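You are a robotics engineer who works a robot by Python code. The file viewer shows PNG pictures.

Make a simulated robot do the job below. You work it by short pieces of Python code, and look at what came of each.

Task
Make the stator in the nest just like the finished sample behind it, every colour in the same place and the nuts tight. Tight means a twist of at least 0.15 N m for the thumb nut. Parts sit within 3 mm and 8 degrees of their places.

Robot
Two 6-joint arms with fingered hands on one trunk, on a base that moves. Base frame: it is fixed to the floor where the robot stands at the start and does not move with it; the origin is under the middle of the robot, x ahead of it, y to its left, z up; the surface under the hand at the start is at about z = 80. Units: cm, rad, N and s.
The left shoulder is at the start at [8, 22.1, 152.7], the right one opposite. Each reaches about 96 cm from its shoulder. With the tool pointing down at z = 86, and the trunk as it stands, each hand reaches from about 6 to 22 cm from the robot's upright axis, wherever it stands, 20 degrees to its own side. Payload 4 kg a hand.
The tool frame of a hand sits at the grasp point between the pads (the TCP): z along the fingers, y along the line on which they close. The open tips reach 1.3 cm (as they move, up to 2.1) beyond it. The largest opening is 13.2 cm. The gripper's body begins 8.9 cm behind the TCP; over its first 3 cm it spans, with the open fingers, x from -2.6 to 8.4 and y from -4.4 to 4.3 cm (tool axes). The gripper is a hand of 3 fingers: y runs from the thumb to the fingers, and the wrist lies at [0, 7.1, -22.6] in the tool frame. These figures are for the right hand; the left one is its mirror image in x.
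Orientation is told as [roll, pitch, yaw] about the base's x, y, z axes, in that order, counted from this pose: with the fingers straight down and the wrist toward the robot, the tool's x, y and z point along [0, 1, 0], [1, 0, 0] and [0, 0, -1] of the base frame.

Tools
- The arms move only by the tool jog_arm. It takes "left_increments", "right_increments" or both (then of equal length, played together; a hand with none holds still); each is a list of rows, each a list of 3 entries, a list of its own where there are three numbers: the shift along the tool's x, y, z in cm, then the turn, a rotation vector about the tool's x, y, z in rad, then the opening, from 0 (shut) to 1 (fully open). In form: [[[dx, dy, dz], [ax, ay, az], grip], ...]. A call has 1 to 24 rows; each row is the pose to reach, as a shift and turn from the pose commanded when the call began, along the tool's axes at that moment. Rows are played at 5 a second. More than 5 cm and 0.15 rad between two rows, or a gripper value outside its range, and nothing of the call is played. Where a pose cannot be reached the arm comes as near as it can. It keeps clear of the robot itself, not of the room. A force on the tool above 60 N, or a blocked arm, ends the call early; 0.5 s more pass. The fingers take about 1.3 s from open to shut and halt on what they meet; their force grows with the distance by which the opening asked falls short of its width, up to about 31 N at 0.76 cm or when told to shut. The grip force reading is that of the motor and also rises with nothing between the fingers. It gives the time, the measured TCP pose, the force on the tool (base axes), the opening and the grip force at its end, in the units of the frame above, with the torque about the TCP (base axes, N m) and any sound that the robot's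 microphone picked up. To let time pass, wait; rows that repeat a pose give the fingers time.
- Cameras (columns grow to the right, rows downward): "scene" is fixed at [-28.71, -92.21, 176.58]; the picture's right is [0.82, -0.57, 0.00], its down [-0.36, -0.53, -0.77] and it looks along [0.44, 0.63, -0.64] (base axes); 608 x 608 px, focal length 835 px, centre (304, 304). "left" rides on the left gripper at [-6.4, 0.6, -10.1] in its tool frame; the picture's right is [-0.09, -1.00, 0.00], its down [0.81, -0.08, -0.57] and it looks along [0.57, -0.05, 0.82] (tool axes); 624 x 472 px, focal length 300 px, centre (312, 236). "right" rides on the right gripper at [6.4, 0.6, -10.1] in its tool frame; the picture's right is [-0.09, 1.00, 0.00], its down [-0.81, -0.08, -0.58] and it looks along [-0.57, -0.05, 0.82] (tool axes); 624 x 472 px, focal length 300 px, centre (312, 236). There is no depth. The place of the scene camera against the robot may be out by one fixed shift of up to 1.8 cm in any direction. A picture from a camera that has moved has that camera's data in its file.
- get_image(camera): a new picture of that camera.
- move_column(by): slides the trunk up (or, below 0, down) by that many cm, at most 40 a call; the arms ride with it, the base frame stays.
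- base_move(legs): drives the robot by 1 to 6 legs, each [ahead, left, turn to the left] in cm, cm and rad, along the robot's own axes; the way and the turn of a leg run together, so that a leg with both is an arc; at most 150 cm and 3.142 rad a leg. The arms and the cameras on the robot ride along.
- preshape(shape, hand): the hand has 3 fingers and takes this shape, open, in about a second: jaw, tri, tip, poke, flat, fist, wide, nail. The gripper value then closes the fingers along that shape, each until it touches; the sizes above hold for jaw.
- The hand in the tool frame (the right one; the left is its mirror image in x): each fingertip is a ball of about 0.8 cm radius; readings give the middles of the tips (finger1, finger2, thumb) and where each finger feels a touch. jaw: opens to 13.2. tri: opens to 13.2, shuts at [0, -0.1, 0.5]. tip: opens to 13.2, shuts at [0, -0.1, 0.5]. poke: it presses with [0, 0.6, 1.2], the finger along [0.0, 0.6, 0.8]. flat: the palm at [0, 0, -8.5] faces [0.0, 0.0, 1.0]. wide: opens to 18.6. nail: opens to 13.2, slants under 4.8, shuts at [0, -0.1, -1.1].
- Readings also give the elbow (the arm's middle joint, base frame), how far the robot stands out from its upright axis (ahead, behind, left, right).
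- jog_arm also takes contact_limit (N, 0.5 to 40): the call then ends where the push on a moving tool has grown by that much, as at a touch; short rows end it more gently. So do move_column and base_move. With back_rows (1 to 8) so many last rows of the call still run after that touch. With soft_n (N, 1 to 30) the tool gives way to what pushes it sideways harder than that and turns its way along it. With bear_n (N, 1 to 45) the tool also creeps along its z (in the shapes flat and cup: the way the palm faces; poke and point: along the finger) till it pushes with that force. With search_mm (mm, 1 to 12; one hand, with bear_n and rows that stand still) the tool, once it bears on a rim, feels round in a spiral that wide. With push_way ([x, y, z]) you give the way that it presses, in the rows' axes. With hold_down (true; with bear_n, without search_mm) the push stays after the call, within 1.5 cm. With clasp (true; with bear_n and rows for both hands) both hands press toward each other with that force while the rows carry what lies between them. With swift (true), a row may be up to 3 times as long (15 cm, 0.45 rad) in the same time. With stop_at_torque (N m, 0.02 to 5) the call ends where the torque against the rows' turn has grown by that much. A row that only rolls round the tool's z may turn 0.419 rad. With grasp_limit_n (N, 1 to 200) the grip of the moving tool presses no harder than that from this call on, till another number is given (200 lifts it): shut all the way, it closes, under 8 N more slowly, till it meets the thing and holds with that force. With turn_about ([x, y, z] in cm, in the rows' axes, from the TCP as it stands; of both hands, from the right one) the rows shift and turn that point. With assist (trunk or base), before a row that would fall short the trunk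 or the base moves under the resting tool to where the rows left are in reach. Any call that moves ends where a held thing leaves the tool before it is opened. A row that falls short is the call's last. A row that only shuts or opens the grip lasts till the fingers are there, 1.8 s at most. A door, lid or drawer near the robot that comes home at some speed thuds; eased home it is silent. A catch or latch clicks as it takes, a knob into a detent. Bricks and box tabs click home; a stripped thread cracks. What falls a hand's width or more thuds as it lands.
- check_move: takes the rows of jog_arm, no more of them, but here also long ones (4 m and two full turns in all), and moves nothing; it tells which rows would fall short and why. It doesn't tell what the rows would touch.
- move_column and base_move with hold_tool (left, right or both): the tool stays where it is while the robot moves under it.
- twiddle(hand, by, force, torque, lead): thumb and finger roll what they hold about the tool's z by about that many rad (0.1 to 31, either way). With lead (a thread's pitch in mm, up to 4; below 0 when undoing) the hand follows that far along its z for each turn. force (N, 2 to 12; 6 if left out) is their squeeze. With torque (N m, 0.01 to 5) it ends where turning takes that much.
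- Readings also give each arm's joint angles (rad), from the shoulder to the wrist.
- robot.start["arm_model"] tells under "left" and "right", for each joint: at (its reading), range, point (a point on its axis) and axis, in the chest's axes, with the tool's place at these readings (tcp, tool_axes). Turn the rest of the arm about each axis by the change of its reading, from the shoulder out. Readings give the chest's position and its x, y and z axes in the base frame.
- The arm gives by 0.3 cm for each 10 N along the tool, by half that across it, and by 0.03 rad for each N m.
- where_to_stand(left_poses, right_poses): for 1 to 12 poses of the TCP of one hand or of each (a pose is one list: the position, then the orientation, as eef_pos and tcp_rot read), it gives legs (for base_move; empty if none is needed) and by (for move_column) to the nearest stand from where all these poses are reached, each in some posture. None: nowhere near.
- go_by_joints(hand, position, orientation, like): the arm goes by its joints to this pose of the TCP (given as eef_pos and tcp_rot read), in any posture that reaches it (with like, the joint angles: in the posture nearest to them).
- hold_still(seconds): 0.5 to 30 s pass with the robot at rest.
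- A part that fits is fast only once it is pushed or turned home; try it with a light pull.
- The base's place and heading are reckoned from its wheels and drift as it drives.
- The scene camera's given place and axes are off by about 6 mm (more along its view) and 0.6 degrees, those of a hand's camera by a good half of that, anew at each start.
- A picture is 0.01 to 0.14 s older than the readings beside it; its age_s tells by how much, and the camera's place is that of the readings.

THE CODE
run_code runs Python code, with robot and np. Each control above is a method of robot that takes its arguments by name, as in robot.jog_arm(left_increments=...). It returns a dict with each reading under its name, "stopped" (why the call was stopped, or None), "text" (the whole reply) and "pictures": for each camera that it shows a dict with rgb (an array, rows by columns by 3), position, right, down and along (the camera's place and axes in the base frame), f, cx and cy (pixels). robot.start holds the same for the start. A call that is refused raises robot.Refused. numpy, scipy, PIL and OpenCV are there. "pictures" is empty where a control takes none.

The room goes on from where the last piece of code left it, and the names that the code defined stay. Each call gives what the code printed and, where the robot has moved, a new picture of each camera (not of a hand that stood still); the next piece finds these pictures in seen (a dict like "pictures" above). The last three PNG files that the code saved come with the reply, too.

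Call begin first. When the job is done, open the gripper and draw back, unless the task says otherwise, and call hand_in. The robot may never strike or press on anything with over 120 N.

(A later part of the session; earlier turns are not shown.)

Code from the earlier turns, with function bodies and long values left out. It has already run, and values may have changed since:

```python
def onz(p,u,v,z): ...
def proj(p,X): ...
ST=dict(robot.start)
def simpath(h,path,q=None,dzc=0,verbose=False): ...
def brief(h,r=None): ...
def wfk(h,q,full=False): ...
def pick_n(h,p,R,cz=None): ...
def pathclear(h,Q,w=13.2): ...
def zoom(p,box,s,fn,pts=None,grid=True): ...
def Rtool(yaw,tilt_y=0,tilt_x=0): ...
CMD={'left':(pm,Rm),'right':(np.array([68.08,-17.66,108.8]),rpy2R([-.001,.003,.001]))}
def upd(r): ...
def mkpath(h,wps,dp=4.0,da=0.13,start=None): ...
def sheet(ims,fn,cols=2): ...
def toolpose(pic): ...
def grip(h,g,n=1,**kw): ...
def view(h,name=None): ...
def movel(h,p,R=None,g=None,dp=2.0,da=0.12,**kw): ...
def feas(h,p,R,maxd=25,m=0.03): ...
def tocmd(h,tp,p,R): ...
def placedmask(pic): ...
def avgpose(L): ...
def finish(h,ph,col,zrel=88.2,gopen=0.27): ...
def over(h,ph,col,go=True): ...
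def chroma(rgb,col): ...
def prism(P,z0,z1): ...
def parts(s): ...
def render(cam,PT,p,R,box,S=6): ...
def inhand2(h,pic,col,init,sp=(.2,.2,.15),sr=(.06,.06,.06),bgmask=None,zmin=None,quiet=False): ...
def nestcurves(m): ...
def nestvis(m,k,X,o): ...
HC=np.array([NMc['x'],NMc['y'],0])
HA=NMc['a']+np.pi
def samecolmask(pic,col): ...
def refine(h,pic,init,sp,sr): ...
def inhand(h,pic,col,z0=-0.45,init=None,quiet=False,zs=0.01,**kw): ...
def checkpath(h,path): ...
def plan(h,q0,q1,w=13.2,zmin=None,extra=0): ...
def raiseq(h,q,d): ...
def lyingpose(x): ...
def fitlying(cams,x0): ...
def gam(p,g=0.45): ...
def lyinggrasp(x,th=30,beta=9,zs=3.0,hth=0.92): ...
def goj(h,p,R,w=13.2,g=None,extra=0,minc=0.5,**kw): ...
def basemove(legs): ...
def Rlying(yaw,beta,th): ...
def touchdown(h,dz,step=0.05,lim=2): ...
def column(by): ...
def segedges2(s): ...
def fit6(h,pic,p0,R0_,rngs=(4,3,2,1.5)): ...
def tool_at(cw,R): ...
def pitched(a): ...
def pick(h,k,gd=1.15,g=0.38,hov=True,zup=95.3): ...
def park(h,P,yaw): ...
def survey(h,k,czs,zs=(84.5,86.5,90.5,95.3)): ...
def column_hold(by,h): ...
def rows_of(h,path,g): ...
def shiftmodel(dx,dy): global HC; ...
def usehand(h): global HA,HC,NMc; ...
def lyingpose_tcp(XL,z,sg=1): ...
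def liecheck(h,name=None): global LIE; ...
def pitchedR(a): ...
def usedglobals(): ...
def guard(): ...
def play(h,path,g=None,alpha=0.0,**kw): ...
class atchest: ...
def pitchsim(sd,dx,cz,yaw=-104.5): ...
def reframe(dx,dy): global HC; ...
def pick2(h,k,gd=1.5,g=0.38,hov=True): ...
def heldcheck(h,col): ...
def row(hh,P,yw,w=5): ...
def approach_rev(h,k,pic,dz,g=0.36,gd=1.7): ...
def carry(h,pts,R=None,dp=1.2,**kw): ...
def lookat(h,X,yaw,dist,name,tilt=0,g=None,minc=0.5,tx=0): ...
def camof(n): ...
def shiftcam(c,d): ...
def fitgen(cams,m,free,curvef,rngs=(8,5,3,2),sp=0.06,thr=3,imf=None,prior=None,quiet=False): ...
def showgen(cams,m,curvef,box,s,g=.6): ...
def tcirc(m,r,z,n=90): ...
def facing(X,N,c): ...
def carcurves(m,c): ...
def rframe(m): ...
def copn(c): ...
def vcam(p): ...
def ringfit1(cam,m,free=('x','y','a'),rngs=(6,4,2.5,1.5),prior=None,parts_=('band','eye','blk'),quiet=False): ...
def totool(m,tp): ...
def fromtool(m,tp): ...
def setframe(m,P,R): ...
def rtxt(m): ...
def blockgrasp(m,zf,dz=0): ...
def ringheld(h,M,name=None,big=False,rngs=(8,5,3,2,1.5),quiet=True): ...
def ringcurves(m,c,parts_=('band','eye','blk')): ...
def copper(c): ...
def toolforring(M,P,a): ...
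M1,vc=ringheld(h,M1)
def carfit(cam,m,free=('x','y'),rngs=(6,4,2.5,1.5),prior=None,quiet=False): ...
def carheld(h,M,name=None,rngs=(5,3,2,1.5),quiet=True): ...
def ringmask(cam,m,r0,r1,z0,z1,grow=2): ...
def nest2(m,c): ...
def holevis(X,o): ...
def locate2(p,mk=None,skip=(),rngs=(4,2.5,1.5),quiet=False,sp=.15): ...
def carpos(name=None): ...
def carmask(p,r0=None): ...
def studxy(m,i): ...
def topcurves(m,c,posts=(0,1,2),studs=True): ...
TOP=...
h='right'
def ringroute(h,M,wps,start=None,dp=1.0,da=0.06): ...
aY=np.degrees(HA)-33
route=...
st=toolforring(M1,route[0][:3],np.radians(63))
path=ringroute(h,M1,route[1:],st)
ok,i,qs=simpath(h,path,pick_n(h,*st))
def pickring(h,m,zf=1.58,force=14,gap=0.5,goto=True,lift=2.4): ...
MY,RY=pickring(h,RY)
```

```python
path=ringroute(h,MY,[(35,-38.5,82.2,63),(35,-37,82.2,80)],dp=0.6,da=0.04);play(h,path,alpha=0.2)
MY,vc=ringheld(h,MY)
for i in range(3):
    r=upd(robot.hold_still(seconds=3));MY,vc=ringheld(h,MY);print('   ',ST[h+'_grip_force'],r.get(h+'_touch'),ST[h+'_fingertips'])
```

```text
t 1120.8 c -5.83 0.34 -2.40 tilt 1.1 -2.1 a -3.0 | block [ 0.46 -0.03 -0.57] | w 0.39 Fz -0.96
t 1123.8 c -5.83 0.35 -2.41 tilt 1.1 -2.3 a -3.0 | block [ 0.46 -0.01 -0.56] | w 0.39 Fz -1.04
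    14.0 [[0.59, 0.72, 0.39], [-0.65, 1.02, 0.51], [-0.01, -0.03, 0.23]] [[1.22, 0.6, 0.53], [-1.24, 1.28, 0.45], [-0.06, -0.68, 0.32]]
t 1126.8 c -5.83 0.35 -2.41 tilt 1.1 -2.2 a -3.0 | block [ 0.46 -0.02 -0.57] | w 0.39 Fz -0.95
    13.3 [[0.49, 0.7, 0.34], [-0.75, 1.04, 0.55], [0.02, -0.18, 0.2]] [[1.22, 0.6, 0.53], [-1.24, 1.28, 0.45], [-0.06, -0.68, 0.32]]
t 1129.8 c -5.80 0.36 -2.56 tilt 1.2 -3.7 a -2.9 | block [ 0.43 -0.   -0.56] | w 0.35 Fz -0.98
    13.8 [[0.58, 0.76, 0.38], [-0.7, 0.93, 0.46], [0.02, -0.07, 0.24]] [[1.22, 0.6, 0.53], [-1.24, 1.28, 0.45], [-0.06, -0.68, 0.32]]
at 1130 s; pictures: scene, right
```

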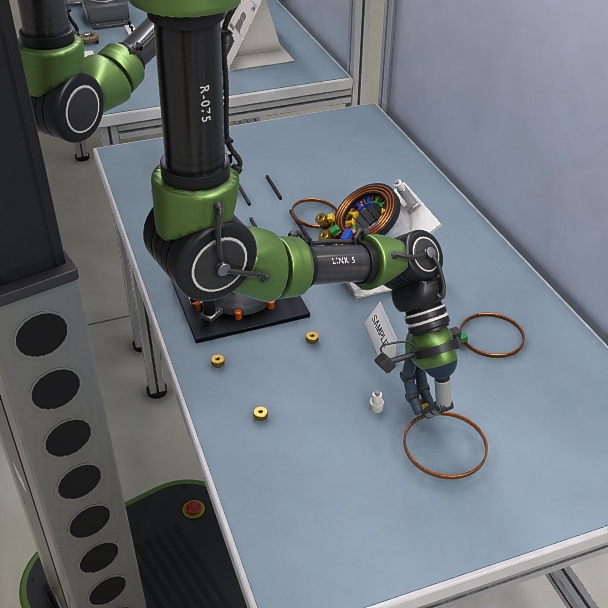

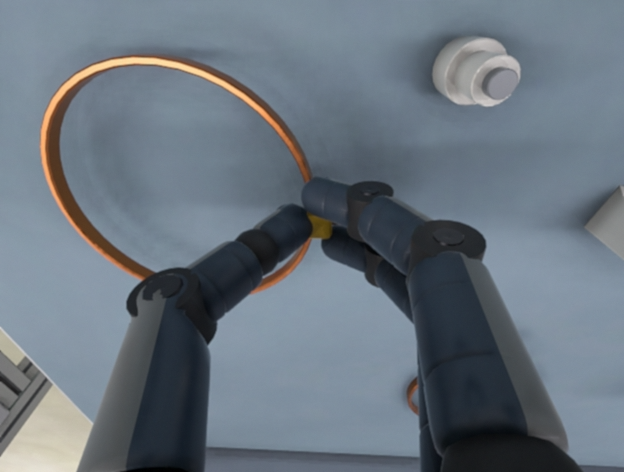

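```python
def ringdown(h,M,xy,a,zt=80.18):
    P,R=toolforring(M,(xy[0],xy[1],zt+0.9),np.radians(a));movel(h,P,R,dp=0.4,da=0.02)
    M,vc=ringheld(h,M);P,R=toolforring(M,(xy[0],xy[1],zt+0.3),np.radians(a));movel(h,P,R,dp=0.15,da=0.02)
    touchdown(h,0.5,step=0.04,lim=1.5);M,vc=ringheld(h,M);p,cam=view(h);W=fromtool(M,toolpose(p));print('world',rtxt(W))
    return W
W=ringdown(h,MY,(35,-38),75)
movel(h,CMD[h][0]+[0,0,0.1]);grip(h,0.075,n=1);brief(h)
movel(h,CMD[h][0]+[0,0,1.5],dp=0.15)
p,cam=view(h);RY=ringfit1(cam,dict(W,z=80.18,rx=0.,ry=0.),rngs=(12,8,5,3,2));print(rtxt(RY))
showgen([cam],RY,ringcurves,(10,40,400,340),3,.8)[0].save('a.png')
```

```text
t 1131.3 c -5.81 0.36 -2.57 tilt 1.0 -3.8 a -2.9 | block [ 0.42  0.01 -0.56] | w 0.35 Fz -0.98
  >> ["stopped in row 11 (right hand): the force on the tool changed by as much as was asked; the commanded pose now lies on the row's line, as far along as the tool got"]
  stop/dev: stopped in row 11 (right hand): the force on the tool changed by as much as was asked; the commanded pose now lies on the row's line, as far along as the tool got [-0.081 -0.053  0.094 -0.192 -0.196  0.046]
tcp [ 36.48 -32.28  82.26] F [-0.6, -0.2, -0.2] tips z [np.float64(81.66), np.float64(81.75), np.float64(81.99)] touch [[0.64, 0.7, 0.35], [-0.66, 0.98, 0.42], [0.0, -0.08, 0.23]] [np.float64(81.85), np.float64(81.79), np.float64(82.04)] tips [[1.22, 0.6, 0.53], [-1.24, 1.28, 0.45], [-0.06, -0.68, 0.32]]
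t 1135.1 c -5.82 0.38 -2.53 tilt 1.3 -3.7 a -2.8 | block [ 0.42  0.03 -0.53] | w 0.35 Fz -0.98
world c 34.91 -38.00 80.16 tilt -0.3 0.1 a 75.1
right t 1136.6 pos [36.59, -32.2, 82.39] rpy [-1.4  4.1 77.9] F [-0.3, 0.1, -0.3] M [0.0, -0.02, -0.03] w 0.82 gf 0.1 stop None
{'ot': (8, 1.61), 'ob': (22, 0.47), 'it': (17, 1.69), 'ib': (28, 0.76), 'bt0': (5, 0.17), 'bt3': (3, 1.43), 'bv3': (1, 2.51)}
{'x': (35.297, 0.01), 'y': (-38.278, 0.01), 'a': (1.385, 0.003)}
c 35.30 -38.28 80.18 tilt 0.0 0.0 a 79.4
at 1139 s; pictures: scene, right, a.png
```

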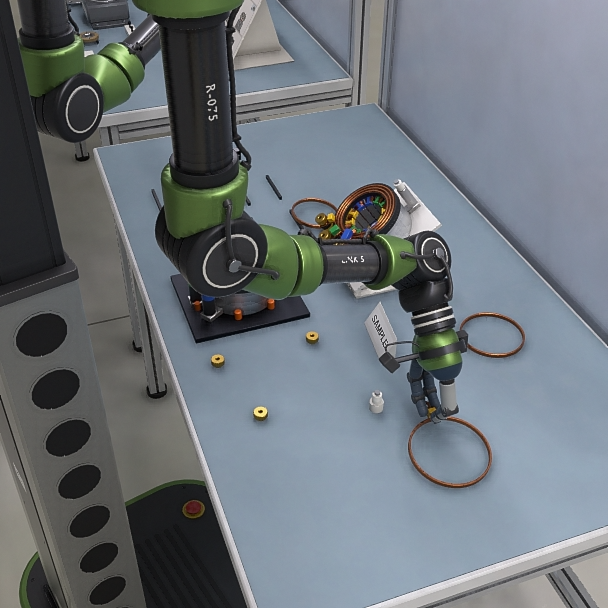

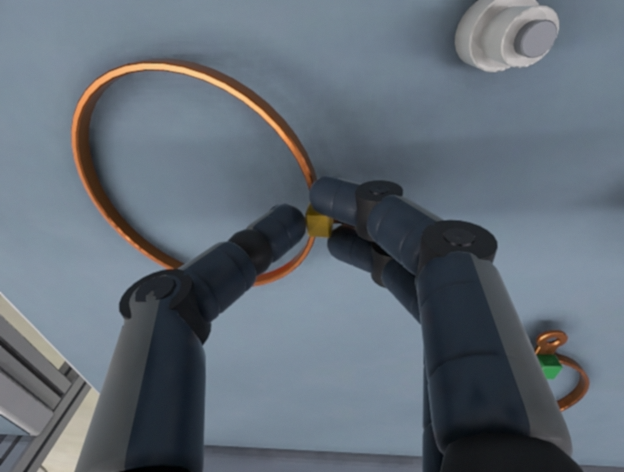

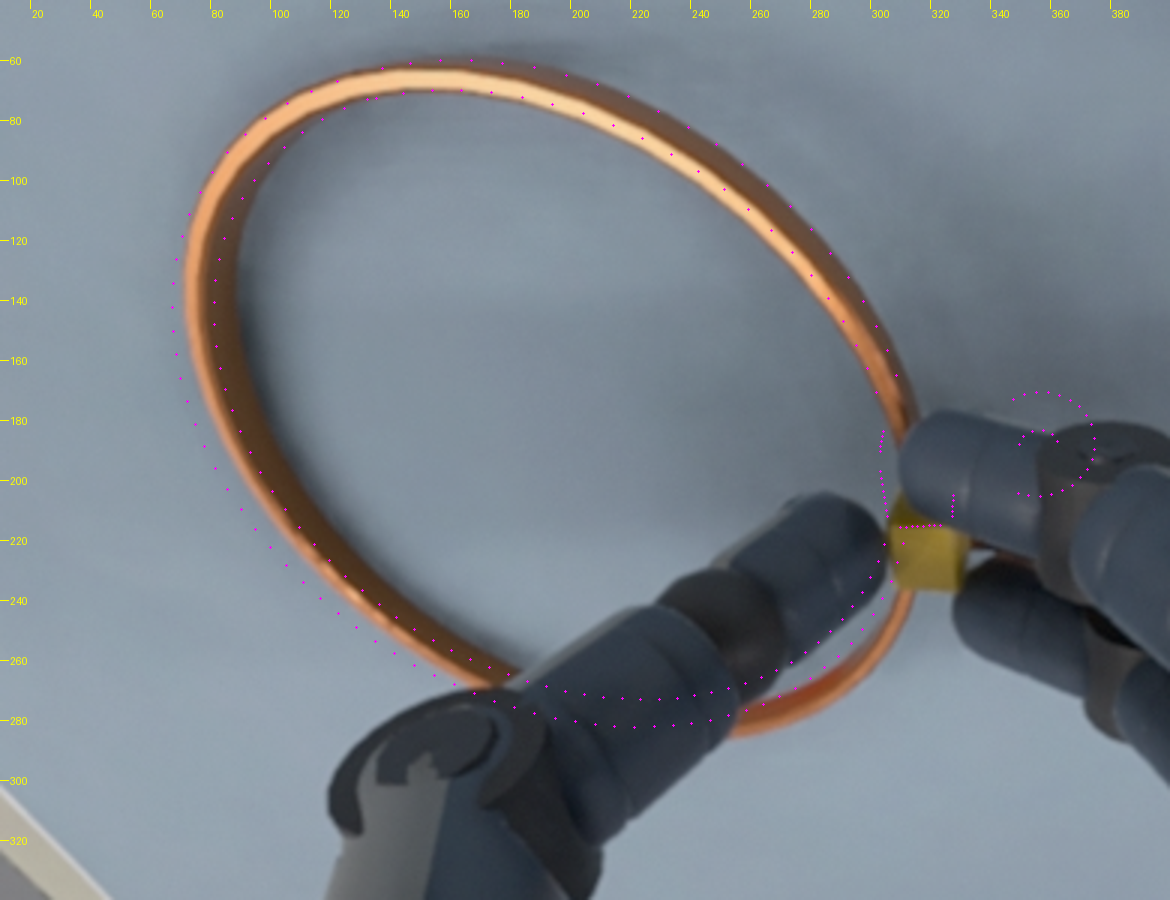

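```python
print(ST[h+'_fingertips'],ST[h+'_grip_width'])
movel(h,CMD[h][0]+[0,0,-1.25],dp=0.15,contact_limit=2)
grip(h,0.16,n=1);brief(h);print(ST[h+'_fingertips'])
movel(h,CMD[h][0]+[0,0,2.0],dp=0.2)
p,cam=view(h);RY=ringfit1(cam,dict(W,z=80.18,rx=0.,ry=0.),rngs=(14,10,6,3,2));print(rtxt(RY))
showgen([cam],RY,ringcurves,(10,20,400,320),3,.8)[0].save('a.png')
```

```text
[[1.17, 0.92, 0.5], [-1.22, 1.41, 0.29], [-0.06, -1.0, 0.3]] 0.96
right t 1142.5 pos [36.55, -32.07, 82.59] rpy [-1.4  4.1 77.9] F [0.0, 0.3, -0.2] M [-0.01, -0.04, -0.01] w 2.78 gf 0.2 stop None
[[1.2, 2.25, 0.53], [-1.2, 2.7, 0.51], [-0.03, -1.81, 0.44]]
{'ot': (48, 0.22), 'ob': (23, 0.42), 'it': (23, 0.31), 'ib': (47, 1.37), 'e': (6, 0.28), 'bt0': (6, 0.21), 'bt3': (8, 0.33), 'bv3': (5, 0.3)}
{'x': (35.666, 0.005), 'y': (-37.361, 0.006), 'a': (1.356, 0.002)}
c 35.67 -37.36 80.18 tilt 0.0 0.0 a 77.7
at 1145 s; pictures: scene, right, a.png
```

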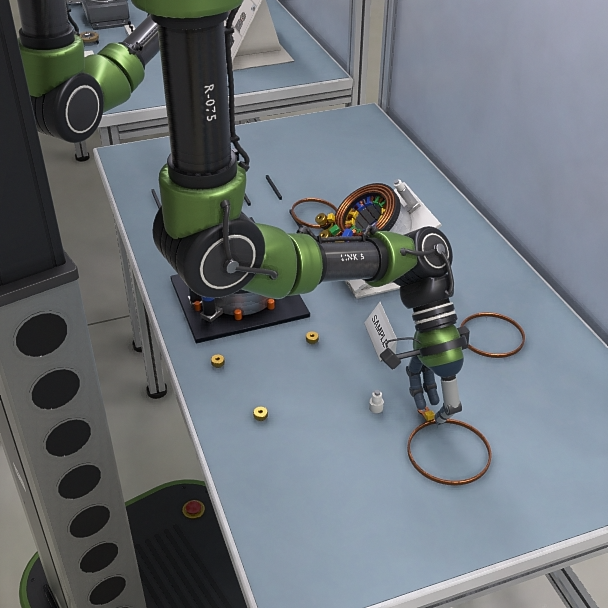

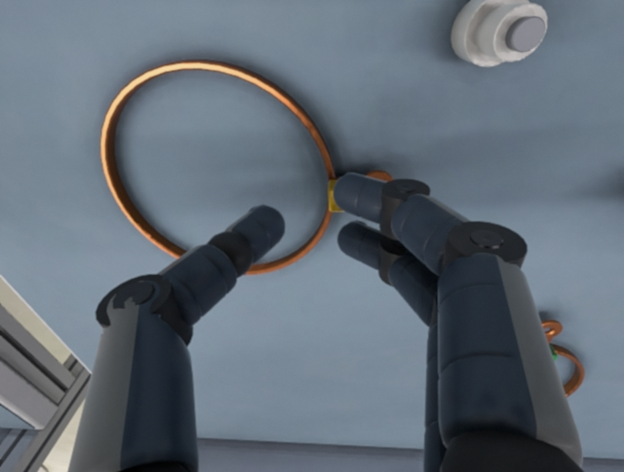

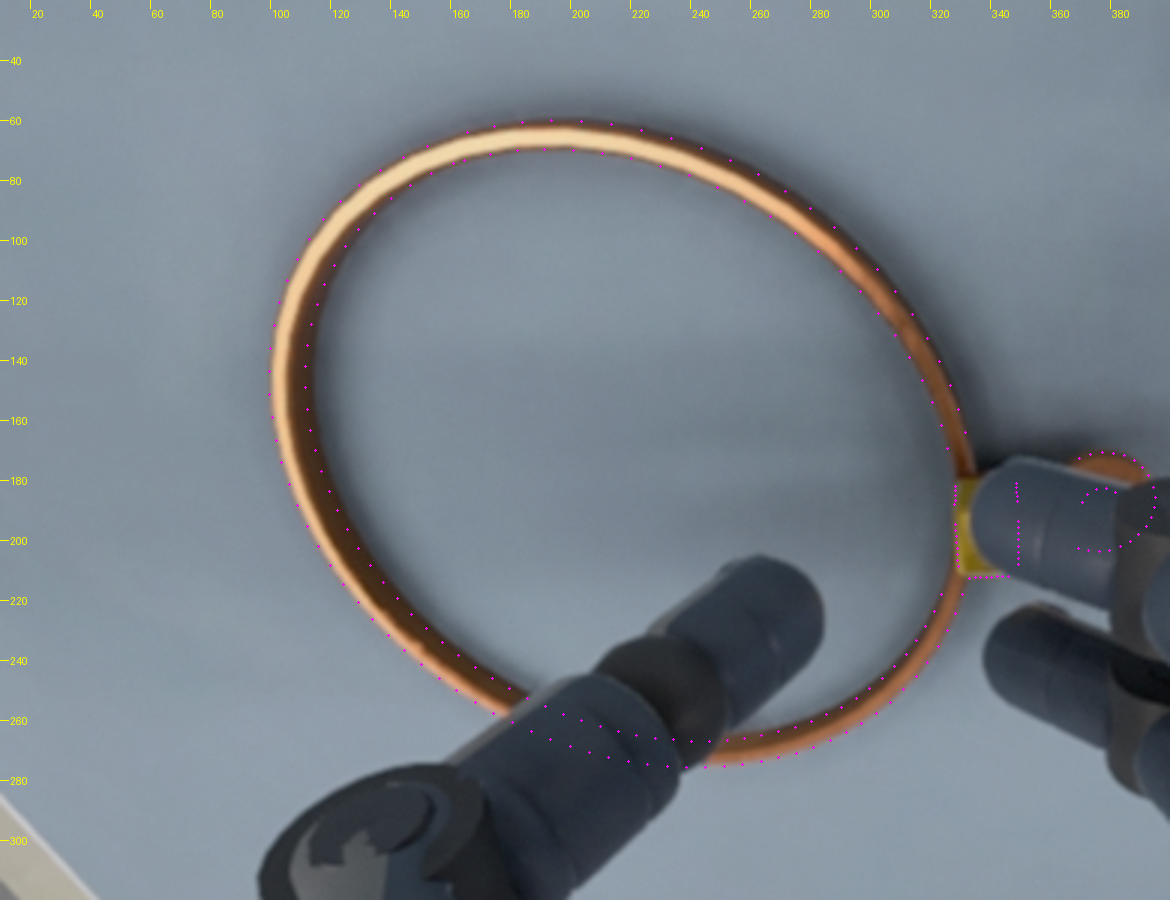

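```python
def pickring(h,m,zf=1.58,gc=0.005,force=40,gap=0.45,goto=True,lift=2.4,dy=0.0):
    g=((m['b1']+.53)-(m['b0']-.8)+gap-1.6)/13.2
    def bg(dz): P,R=blockgrasp(m,zf,dz);return P+R[:,1]*dy,R
    if goto: P,R=bg(3);goj(h,P,feas(h,P,R),g=0.4,w=3)
    grip(h,g);print(ST[h+'_fingertips'])
    for dz in(1.5,0.8):
        p,cam=view(h);m=ringfit1(cam,m,quiet=True,rngs=(8,5,3,2));print(rtxt(m),'| in tool',rtxt(totool(m,toolpose(p))))
        pc,Rc=tocmd(h,toolpose(p),*bg(dz));r=movel(h,pc,Rc,dp=0.6,contact_limit=3);assert not r['stopped']
    p,cam=view(h);m=ringfit1(cam,m,quiet=True);print(rtxt(m),'| in tool',rtxt(totool(m,toolpose(p))))
    pc,Rc=tocmd(h,toolpose(p),*bg(0));r=movel(h,pc,Rc,dp=0.15,contact_limit=3);brief(h)
    p,cam=view(h);M=totool(m,toolpose(p));im0=zoom(gam(p,.6),(230,150,400,280),4,None)
    r=grip(h,gc,grasp_limit_n=force,n=2);print('w',ST[h+'_grip_width'],'gf',ST[h+'_grip_force'],r.get(h+'_touch'),ST[h+'_fingertips'])
    M,vc=ringheld(h,M)
    for dz in(0.6,0.8,lift-1.4):
        movel(h,CMD[h][0]+[0,0,dz],dp=0.1);M,vc=ringheld(h,M)
    for i in range(3):
        r=upd(robot.hold_still(seconds=3));M,vc=ringheld(h,M)
    print('w',ST[h+'_grip_width'],'gf',ST[h+'_grip_force'],r.get(h+'_touch'),ST[h+'_fingertips'])
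    sheet([im0,zoom(gam(vc,.6),(230,150,400,280),4,None)],'b.png')
    showgen([vc],M,ringcurves,(10,40,400,340) if h=='right' else (224,40,614,340),3,.8)[0].save('a.png')
    return M,m
movel(h,CMD[h][0]+[0,0,1]);grip(h,0.4,grasp_limit_n=200)
MY,RY=pickring(h,RY,force=200)
```

```text
[[1.11, 1.32, 0.49], [-1.19, 1.27, 0.47], [0.0, -1.42, 0.34]]
c 35.72 -37.34 80.18 tilt 0.0 0.0 a 77.7 | in tool c -6.21 0.07 -5.12 tilt 0.1 -0.3 a -0.2
c 35.72 -37.31 80.18 tilt 0.0 0.0 a 78.4 | in tool c -6.21 -0.03 -3.54 tilt 0.2 0.1 a 1.0
c 35.76 -37.39 80.18 tilt 0.0 0.0 a 78.3 | in tool c -6.34 -0.03 -2.81 tilt -0.4 0.2 a -0.1
right t 1152.6 pos [37.09, -31.14, 82.48] rpy [-0.1 -0.1 78.3] F [0.6, -0.5, 1.3] M [0.02, 0.02, 0.0] w 1.21 gf 0.0 stop None
  >> ['stopped in row 2 (right hand): the held thing left the tool; the commanded pose is now the measured one']
  stop/dev: stopped in row 2 (right hand): the held thing left the tool; the commanded pose is now the measured one [ 0.087  0.21   0.309  0.233  0.101 -0.143]
w 0.0 gf 29.5 None [[1.21, 0.04, 0.31], [-1.14, 0.52, 0.57], [0.05, -0.08, 0.13]]
t 1154.1 c -6.38 -0.12 -2.17 tilt -0.7 0.9 a -0.0 | block [ 0.   -0.1  -0.67] | w 0.0 Fz 0.47
t 1155.7 c -6.31 -0.25 -2.18 tilt -1.3 2.4 a -0.0 | block [ 0.11 -0.22 -0.85] | w 0.0 Fz 0.47
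t 1157.6 c -6.20 -0.24 -2.19 tilt -2.0 3.7 a -0.0 | block [ 0.25 -0.19 -1.01] | w 0.0 Fz 0.47
t 1159.9 c -6.21 -0.27 -2.19 tilt -1.7 3.6 a -0.0 | block [ 0.24 -0.23 -0.99] | w 0.0 Fz 0.47
t 1162.9 c -6.20 -0.24 -2.19 tilt -1.7 3.6 a -0.0 | block [ 0.25 -0.2  -0.99] | w 0.0 Fz 0.19
t 1165.9 c -6.20 -0.24 -2.19 tilt -1.6 3.5 a -0.0 | block [ 0.24 -0.2  -0.98] | w 0.0 Fz 0.01
t 1168.9 c -6.20 -0.24 -2.19 tilt -1.6 3.4 a -0.0 | block [ 0.24 -0.2  -0.97] | w 0.0 Fz 0.12
w 0.0 gf 31.4 None [[1.2, -0.58, 0.03], [-1.2, 0.03, 0.27], [0.04, 0.39, -0.13]]
at 1169 s; pictures: scene, right, b.png, a.png
```

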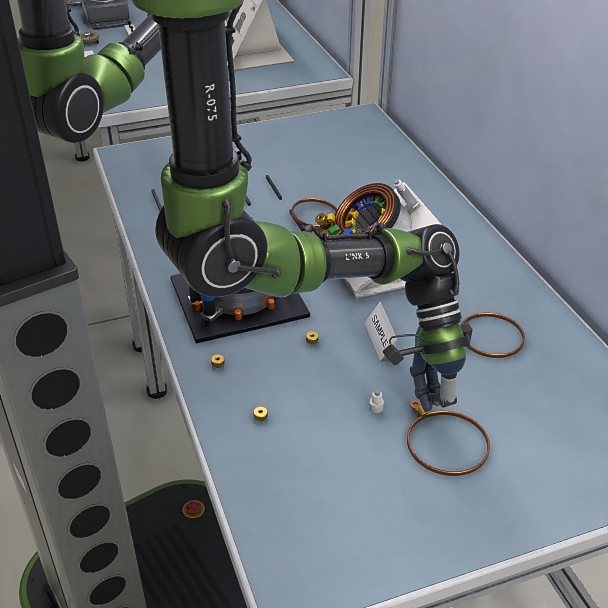

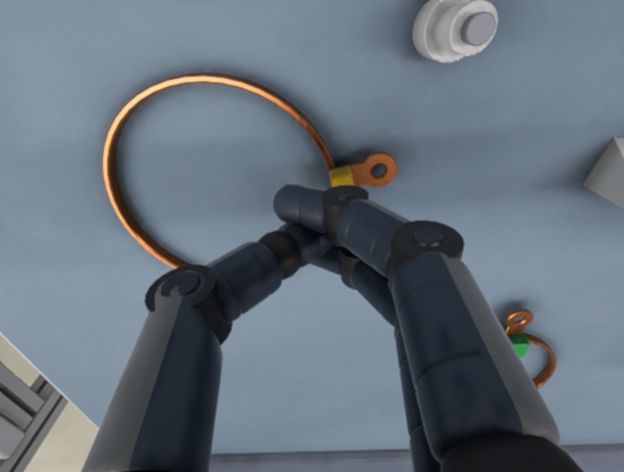

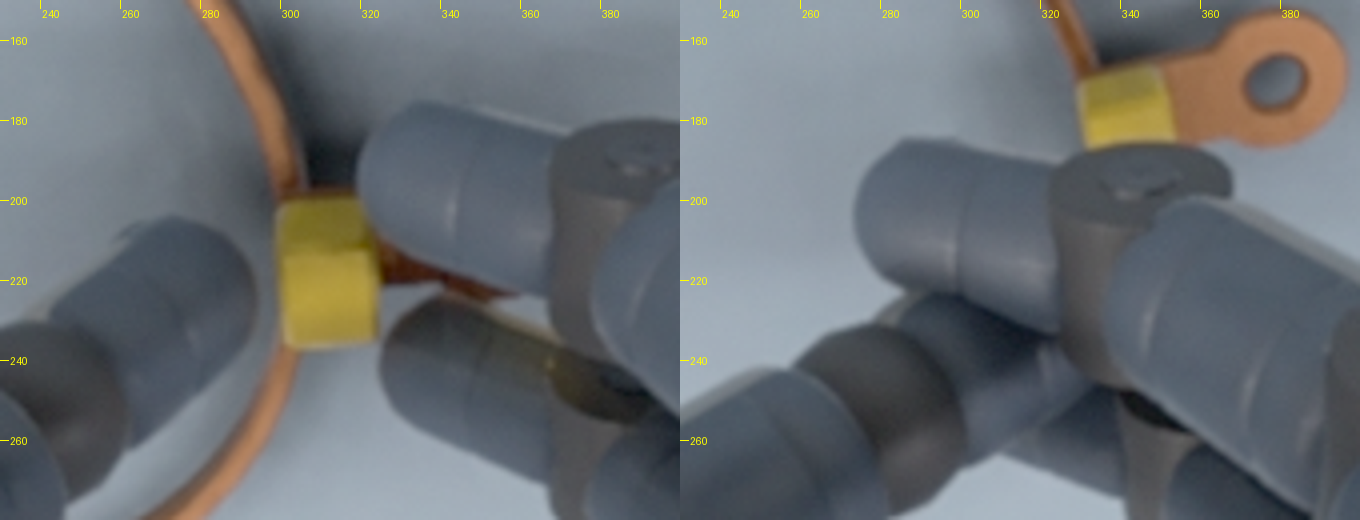

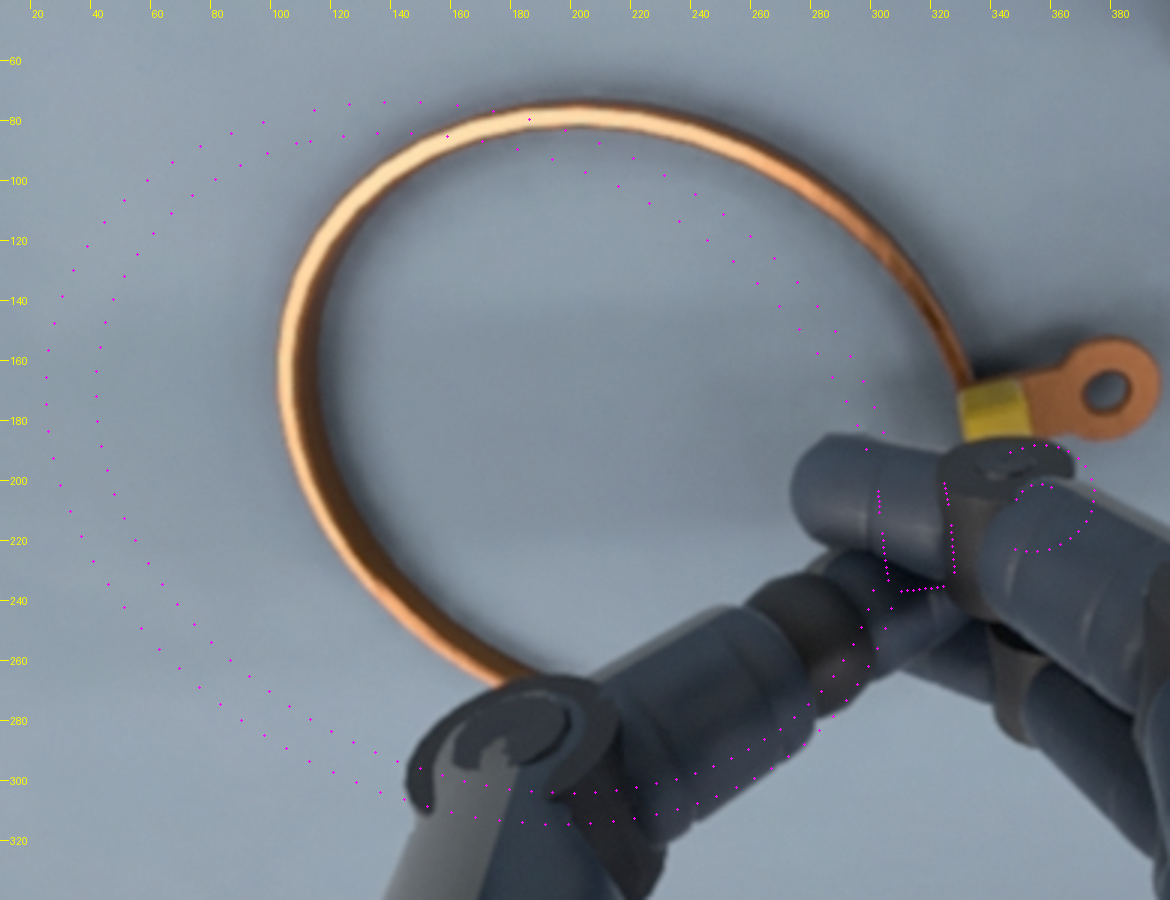

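```python
movel(h,CMD[h][0]+[0,0,1]);grip(h,0.4,grasp_limit_n=14)
p,cam=view(h)
E_=onz(cam,*proj(cam,np.array([37.3,-28.3,81.1])),81.1)
best=None
for dx,dy,da in[(0,1.2,7),(0.5,1,10),(0,0.8,4)]:
    m=ringfit1(cam,dict(RY,x=35.7+dx,y=-37.3+dy,a=np.radians(78+da)),rngs=(16,10,6,3,2));print(rtxt(m))
RY=m
showgen([cam],RY,ringcurves,(60,20,450,320),3,.8)[0].save('a.png')
```

```text
{'ot': (51, 1.31), 'ob': (22, 0.41), 'it': (22, 0.23), 'ib': (50, 0.19), 'e': (13, 0.07), 'h': (5, 0.22), 'bt0': (8, 0.34), 'bt1': (8, 0.94), 'bv2': (5, 0.98), 'bt3': (8, 0.58), 'bv3': (5, 0.72)}
{'x': (36.772, 0.006), 'y': (-35.915, 0.006), 'a': (1.516, 0.002)}
c 36.77 -35.92 80.18 tilt 0.0 0.0 a 86.9
{'ot': (51, 1.31), 'ob': (22, 0.41), 'it': (22, 0.23), 'ib': (50, 0.19), 'e': (13, 0.07), 'h': (5, 0.22), 'bt0': (8, 0.34), 'bt1': (8, 0.94), 'bv2': (5, 0.98), 'bt3': (8, 0.58), 'bv3': (5, 0.72)}
{'x': (36.772, 0.006), 'y': (-35.915, 0.006), 'a': (1.516, 0.002)}
c 36.77 -35.92 80.18 tilt 0.0 0.0 a 86.9
{'ot': (51, 1.31), 'ob': (22, 0.41), 'it': (22, 0.23), 'ib': (50, 0.19), 'e': (13, 0.07), 'h': (5, 0.22), 'bt0': (8, 0.34), 'bt1': (8, 0.94), 'bv2': (5, 0.98), 'bt3': (8, 0.58), 'bv3': (5, 0.72)}
{'x': (36.772, 0.006), 'y': (-35.915, 0.006), 'a': (1.516, 0.002)}
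c 36.77 -35.92 80.18 tilt 0.0 0.0 a 86.9
at 1171 s; pictures: scene, right, a.png
```

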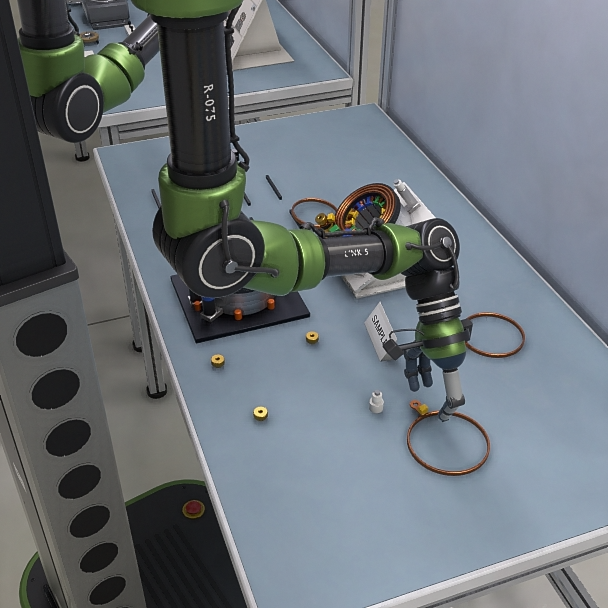

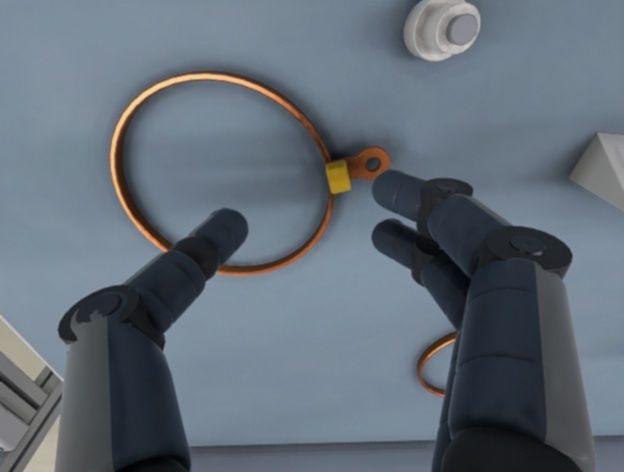

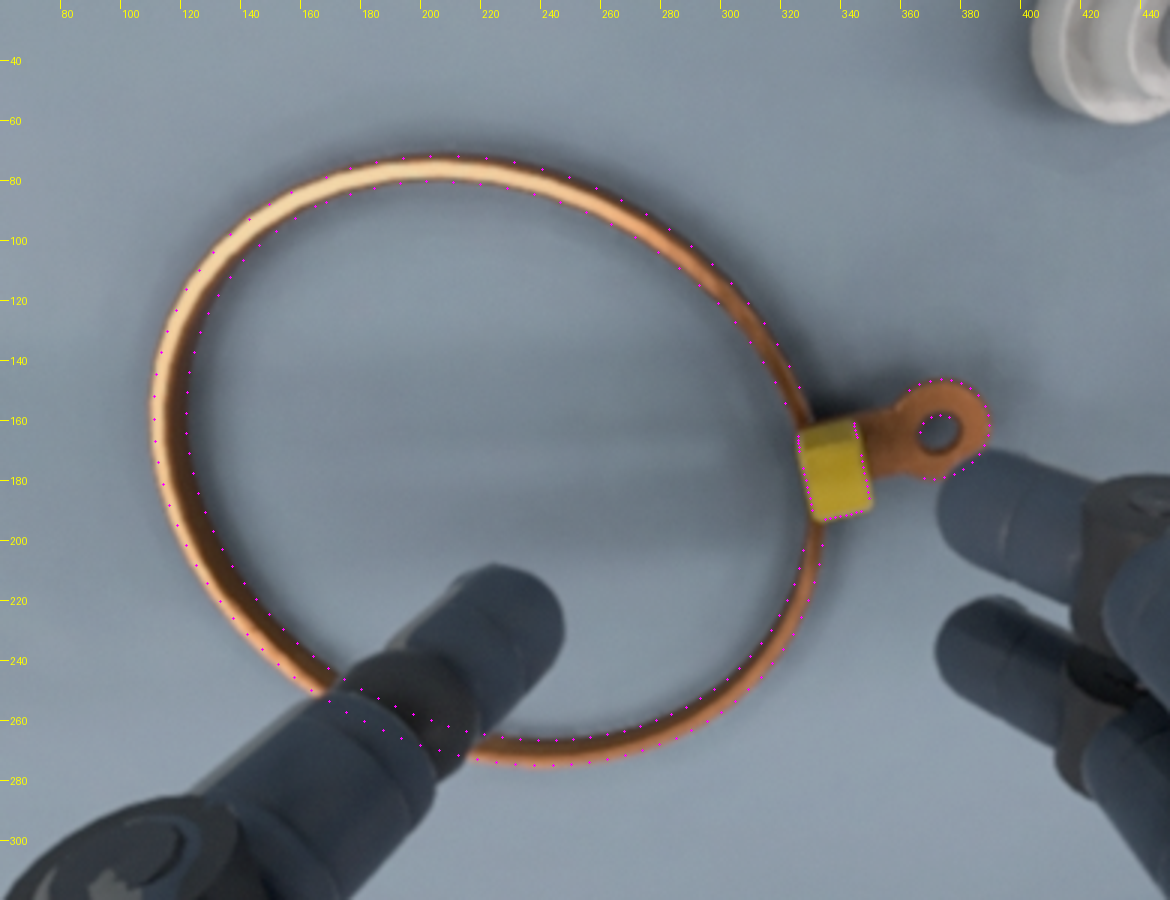

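```python
MY,RY=pickring(h,RY,gc=0.03,force=14,zf=1.55)
```

```text
[[1.25, 0.98, 0.34], [-1.26, 0.97, 0.35], [0.06, -0.86, 0.18]]
c 36.80 -36.02 80.18 tilt 0.0 0.0 a 86.8 | in tool c -6.31 0.03 -4.96 tilt -0.1 -0.1 a -0.0
c 36.79 -35.93 80.18 tilt 0.0 0.0 a 87.3 | in tool c -6.17 0.02 -3.50 tilt -0.1 -0.1 a 0.5
c 36.76 -35.93 80.18 tilt 0.0 0.0 a 87.2 | in tool c -6.22 -0.11 -2.88 tilt -0.2 -0.1 a 0.0
  >> ["stopped in row 6 (right hand): the force on the tool changed by as much as was asked; the commanded pose now lies on the row's line, as far along as the tool got"]
  stop/dev: stopped in row 6 (right hand): the force on the tool changed by as much as was asked; the commanded pose now lies on the row's line, as far along as the tool got [ 0.095  0.109  0.056  0.22   0.15  -0.178]
right t 1177.3 pos [37.23, -29.65, 82.25] rpy [-0.1 -0.4 87.1] F [0.5, -0.1, 2.4] M [0.01, -0.01, -0.02] w 1.18 gf 0.1 stop stopped in row 6 (right hand): the force on the tool changed by as much as was asked; the commanded pose now lies on the row's line, as far along as the tool got
w 0.93 gf 13.9 [[0.71, 0.68, 0.42], [-0.61, 0.74, 0.39], [-0.06, -0.28, 0.2]] [[1.25, 1.08, 0.46], [-1.2, 0.94, 0.42], [-0.08, -1.04, 0.16]]
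t 1178.3 c -6.18 0.10 -2.05 tilt 0.8 0.2 a -0.3 | block [ 0.18  0.04 -0.47] | w 0.93 Fz 0.76
t 1179.8 c -6.17 0.04 -2.17 tilt 0.2 -0.8 a 0.2 | block [ 0.17  0.05 -0.48] | w 0.87 Fz 0.76
t 1181.5 c -6.16 0.03 -2.18 tilt 0.2 -0.8 a 0.1 | block [ 0.17  0.04 -0.49] | w 0.87 Fz 0.76
t 1183.8 c -6.15 0.03 -2.19 tilt 0.2 -0.8 a -0.1 | block [ 0.18  0.01 -0.5 ] | w 0.87 Fz 0.76
t 1186.8 c -6.15 0.03 -2.19 tilt 0.2 -0.8 a -0.1 | block [ 0.18  0.01 -0.5 ] | w 0.87 Fz -0.96
t 1189.8 c -6.16 0.03 -2.19 tilt 0.2 -0.8 a -0.1 | block [ 0.18  0.01 -0.5 ] | w 0.87 Fz -0.8
t 1192.8 c -6.15 0.03 -2.19 tilt 0.2 -0.8 a -0.1 | block [ 0.18  0.01 -0.5 ] | w 0.87 Fz -0.87
w 0.87 gf 14.1 [[0.77, 0.71, 0.45], [-0.59, 0.72, 0.33], [0.01, -0.18, 0.21]] [[1.25, 1.08, 0.46], [-1.2, 0.94, 0.42], [-0.08, -1.04, 0.16]]
at 1193 s; pictures: scene, right, b.png, a.png
```

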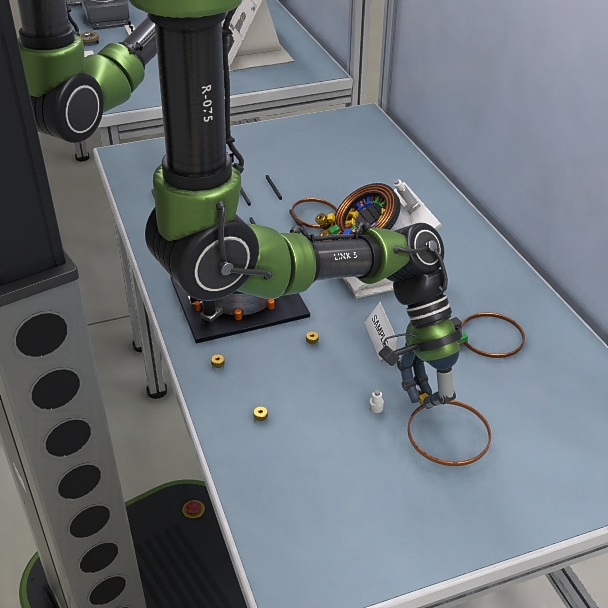

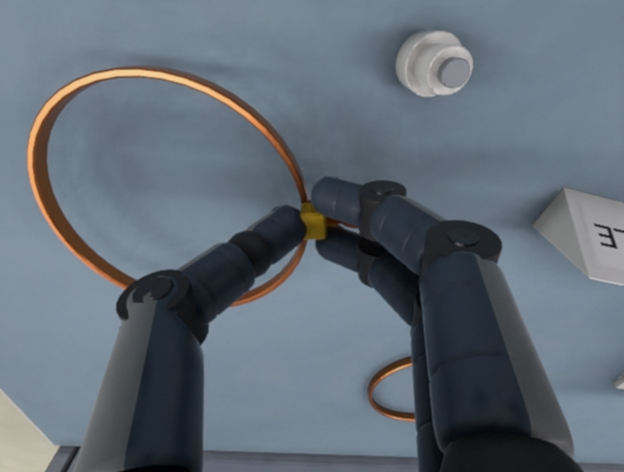

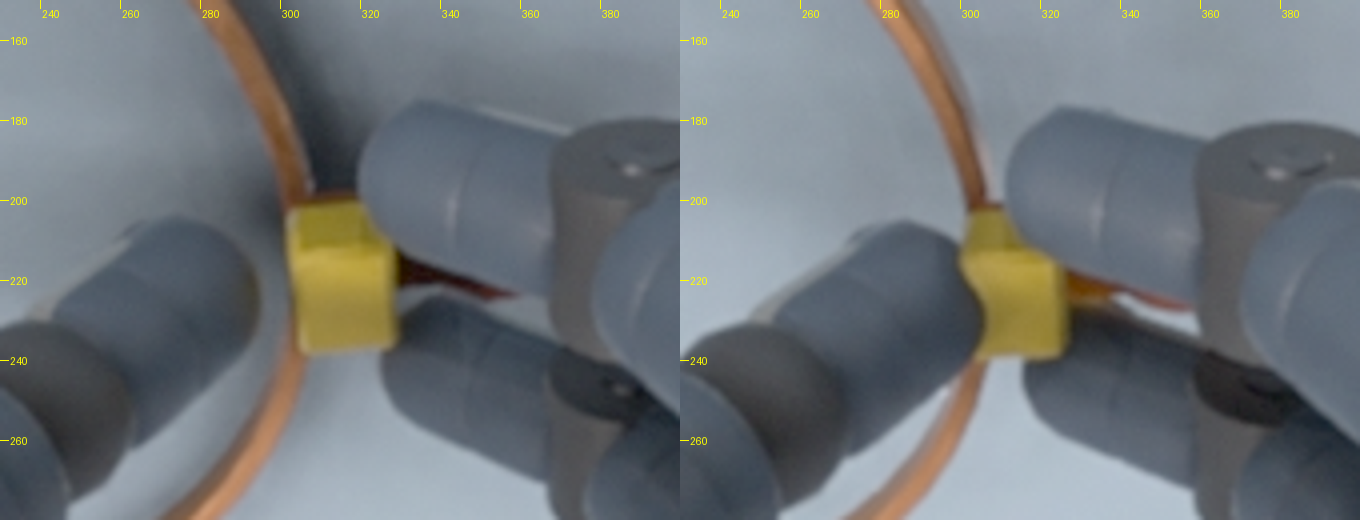

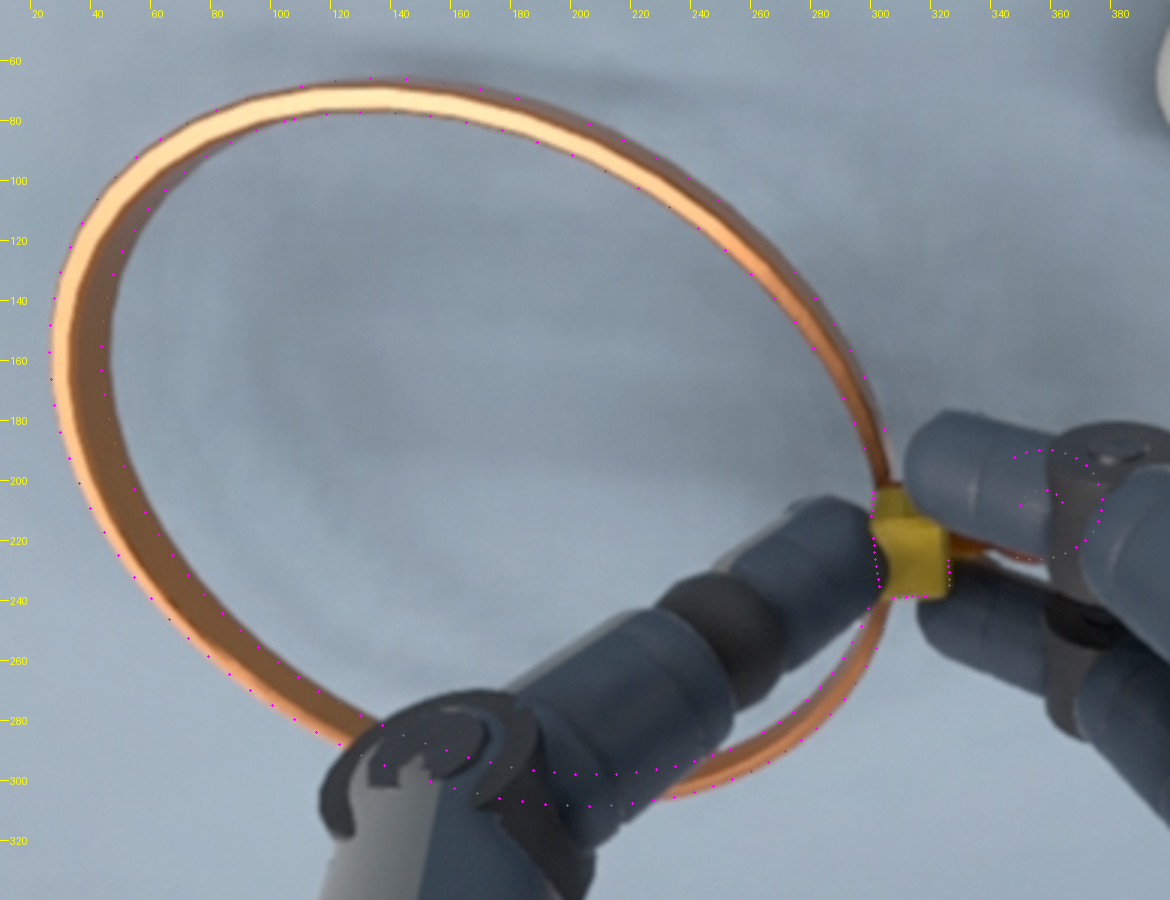

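```python
def ringcarry(h,M,wps,dp=1.0,da=0.05,tol=1.5):
    path=ringroute(h,M,wps,dp=dp,da=da);ok,i,qs=simpath(h,path);t=checkpath(h,path);assert ok and t.startswith('every'),t
    r=play(h,path+[path[-1]],alpha=0.2);assert not r['stopped']
    M2,vc=ringheld(h,M);assert abs(M2['ry']-M['ry'])<np.radians(tol) and abs(M2['rx']-M['rx'])<np.radians(tol),'moved'
    return M2
MY=ringcarry(h,MY,[(36.8,-35.9,86,87.2)],dp=0.4)
MY=ringcarry(h,MY,[(34,-26,86,105),(32,-17,86,125),(31,-9,86,aY)])
MY=ringcarry(h,MY,[(31,-9,90.3,aY)],dp=0.5)
MY=ringcarry(h,MY,[(HC[0],HC[1],90.3,aY)])
p,cam=view(h,'yh0')
TOPR=dict(TOP,Ro=6.55,Ri=4.44,pr=8.22)
showgen([cam],TOPR,topcurves,(0,0,624,472),2,.6)[0].save('a.png')
```

```text
t 1194.9 c -6.15 0.02 -2.19 tilt 0.2 -0.9 a -0.1 | block [ 0.19  0.01 -0.5 ] | w 0.87 Fz -0.87
t 1201.7 c -6.09 -0.01 -2.35 tilt 0.1 -2.3 a -0.2 | block [ 0.2  -0.03 -0.49] | w 0.87 Fz -0.87
t 1203.9 c -6.08 -0.01 -2.37 tilt 0.1 -2.5 a -0.3 | block [ 0.21 -0.05 -0.49] | w 0.86 Fz -0.87
Traceback (most recent call last):
  File "code177", line 9, in <module>
    MY=ringcarry(h,MY,[(HC[0],HC[1],90.3,aY)])
  File "code177", line 2, in ringcarry
    path=ringroute(h,M,wps,dp=dp,da=da);ok,i,qs=simpath(h,path);t=checkpath(h,path);assert ok and t.startswith('every'),t
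                                                                                           ^^^^^^^^^^^^^^^^^^^^^^^^^^^^
AssertionError: right hand would fall short: row 20, 21 (row 20: the arm would meet the other arm; short by 0.7 cm and 0.0 rad; no clear posture reaches the last pose from here; it does with the base 0.0 cm ahead and 10.0 to the left; it does with the tool turned by [0.017, 0.262, 0.0] rad about the base axes; with assist the robot looks for a place from which the rows are in reach)
at 1204 s; pictures: scene, right
```

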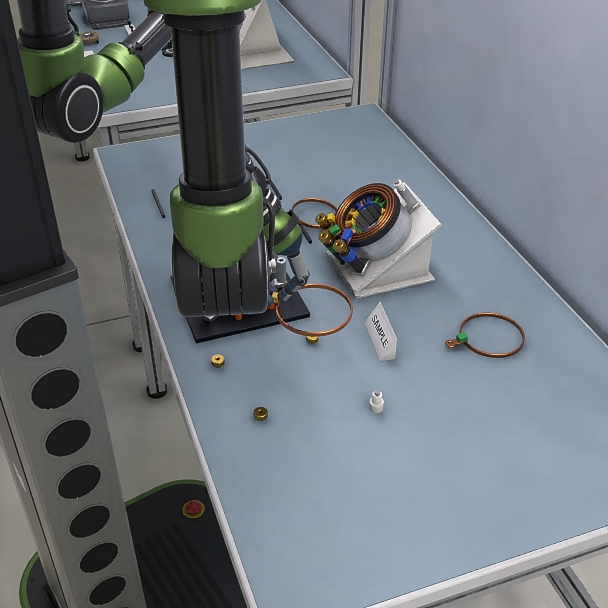

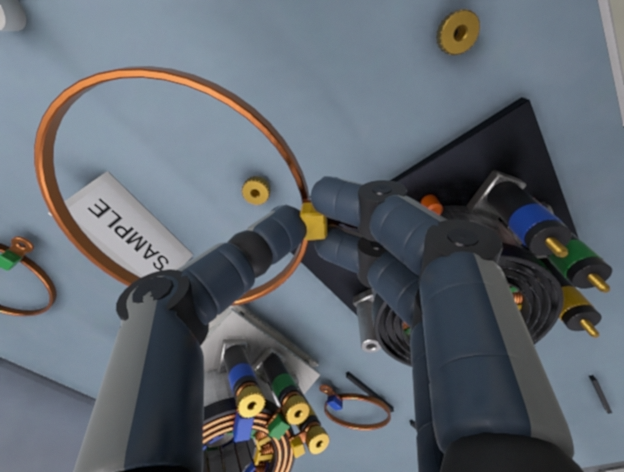

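```python
P=np.array([36,68,100.]);R=feas('left',P,Rtool(-80),40);q=pick_n('left',P,R);print(q,wfk('left',q,True)[2][2])
goj('left',P,R,extra=1);print(ST['left_elbow'])
MY,vc=ringheld(h,MY)
MY=ringcarry(h,MY,[(HC[0],HC[1],90.3,aY)],tol=2.5)
p,cam=view(h,'yh0')
TOPR=dict(TOP,Ro=6.55,Ri=4.44,pr=8.22)
showgen([cam],TOPR,topcurves,(0,0,624,472),2,.6)[0].save('a.png')
```

```text
[ 0.935  0.298  1.344 -0.534 -1.178 -2.236] [ 16.639  33.49  123.856]
[16.85, 33.36, 123.77]
t 1206.1 c -6.09 -0.01 -2.37 tilt -0.0 -2.5 a -0.3 | block [ 0.2  -0.05 -0.5 ] | w 0.86 Fz -0.9
t 1210.9 c -6.08 -0.07 -2.36 tilt 0.2 -3.5 a 1.0 | block [ 0.17  0.03 -0.37] | w 0.86 Fz -0.9
at 1211 s; pictures: scene, right, left, a.png
```

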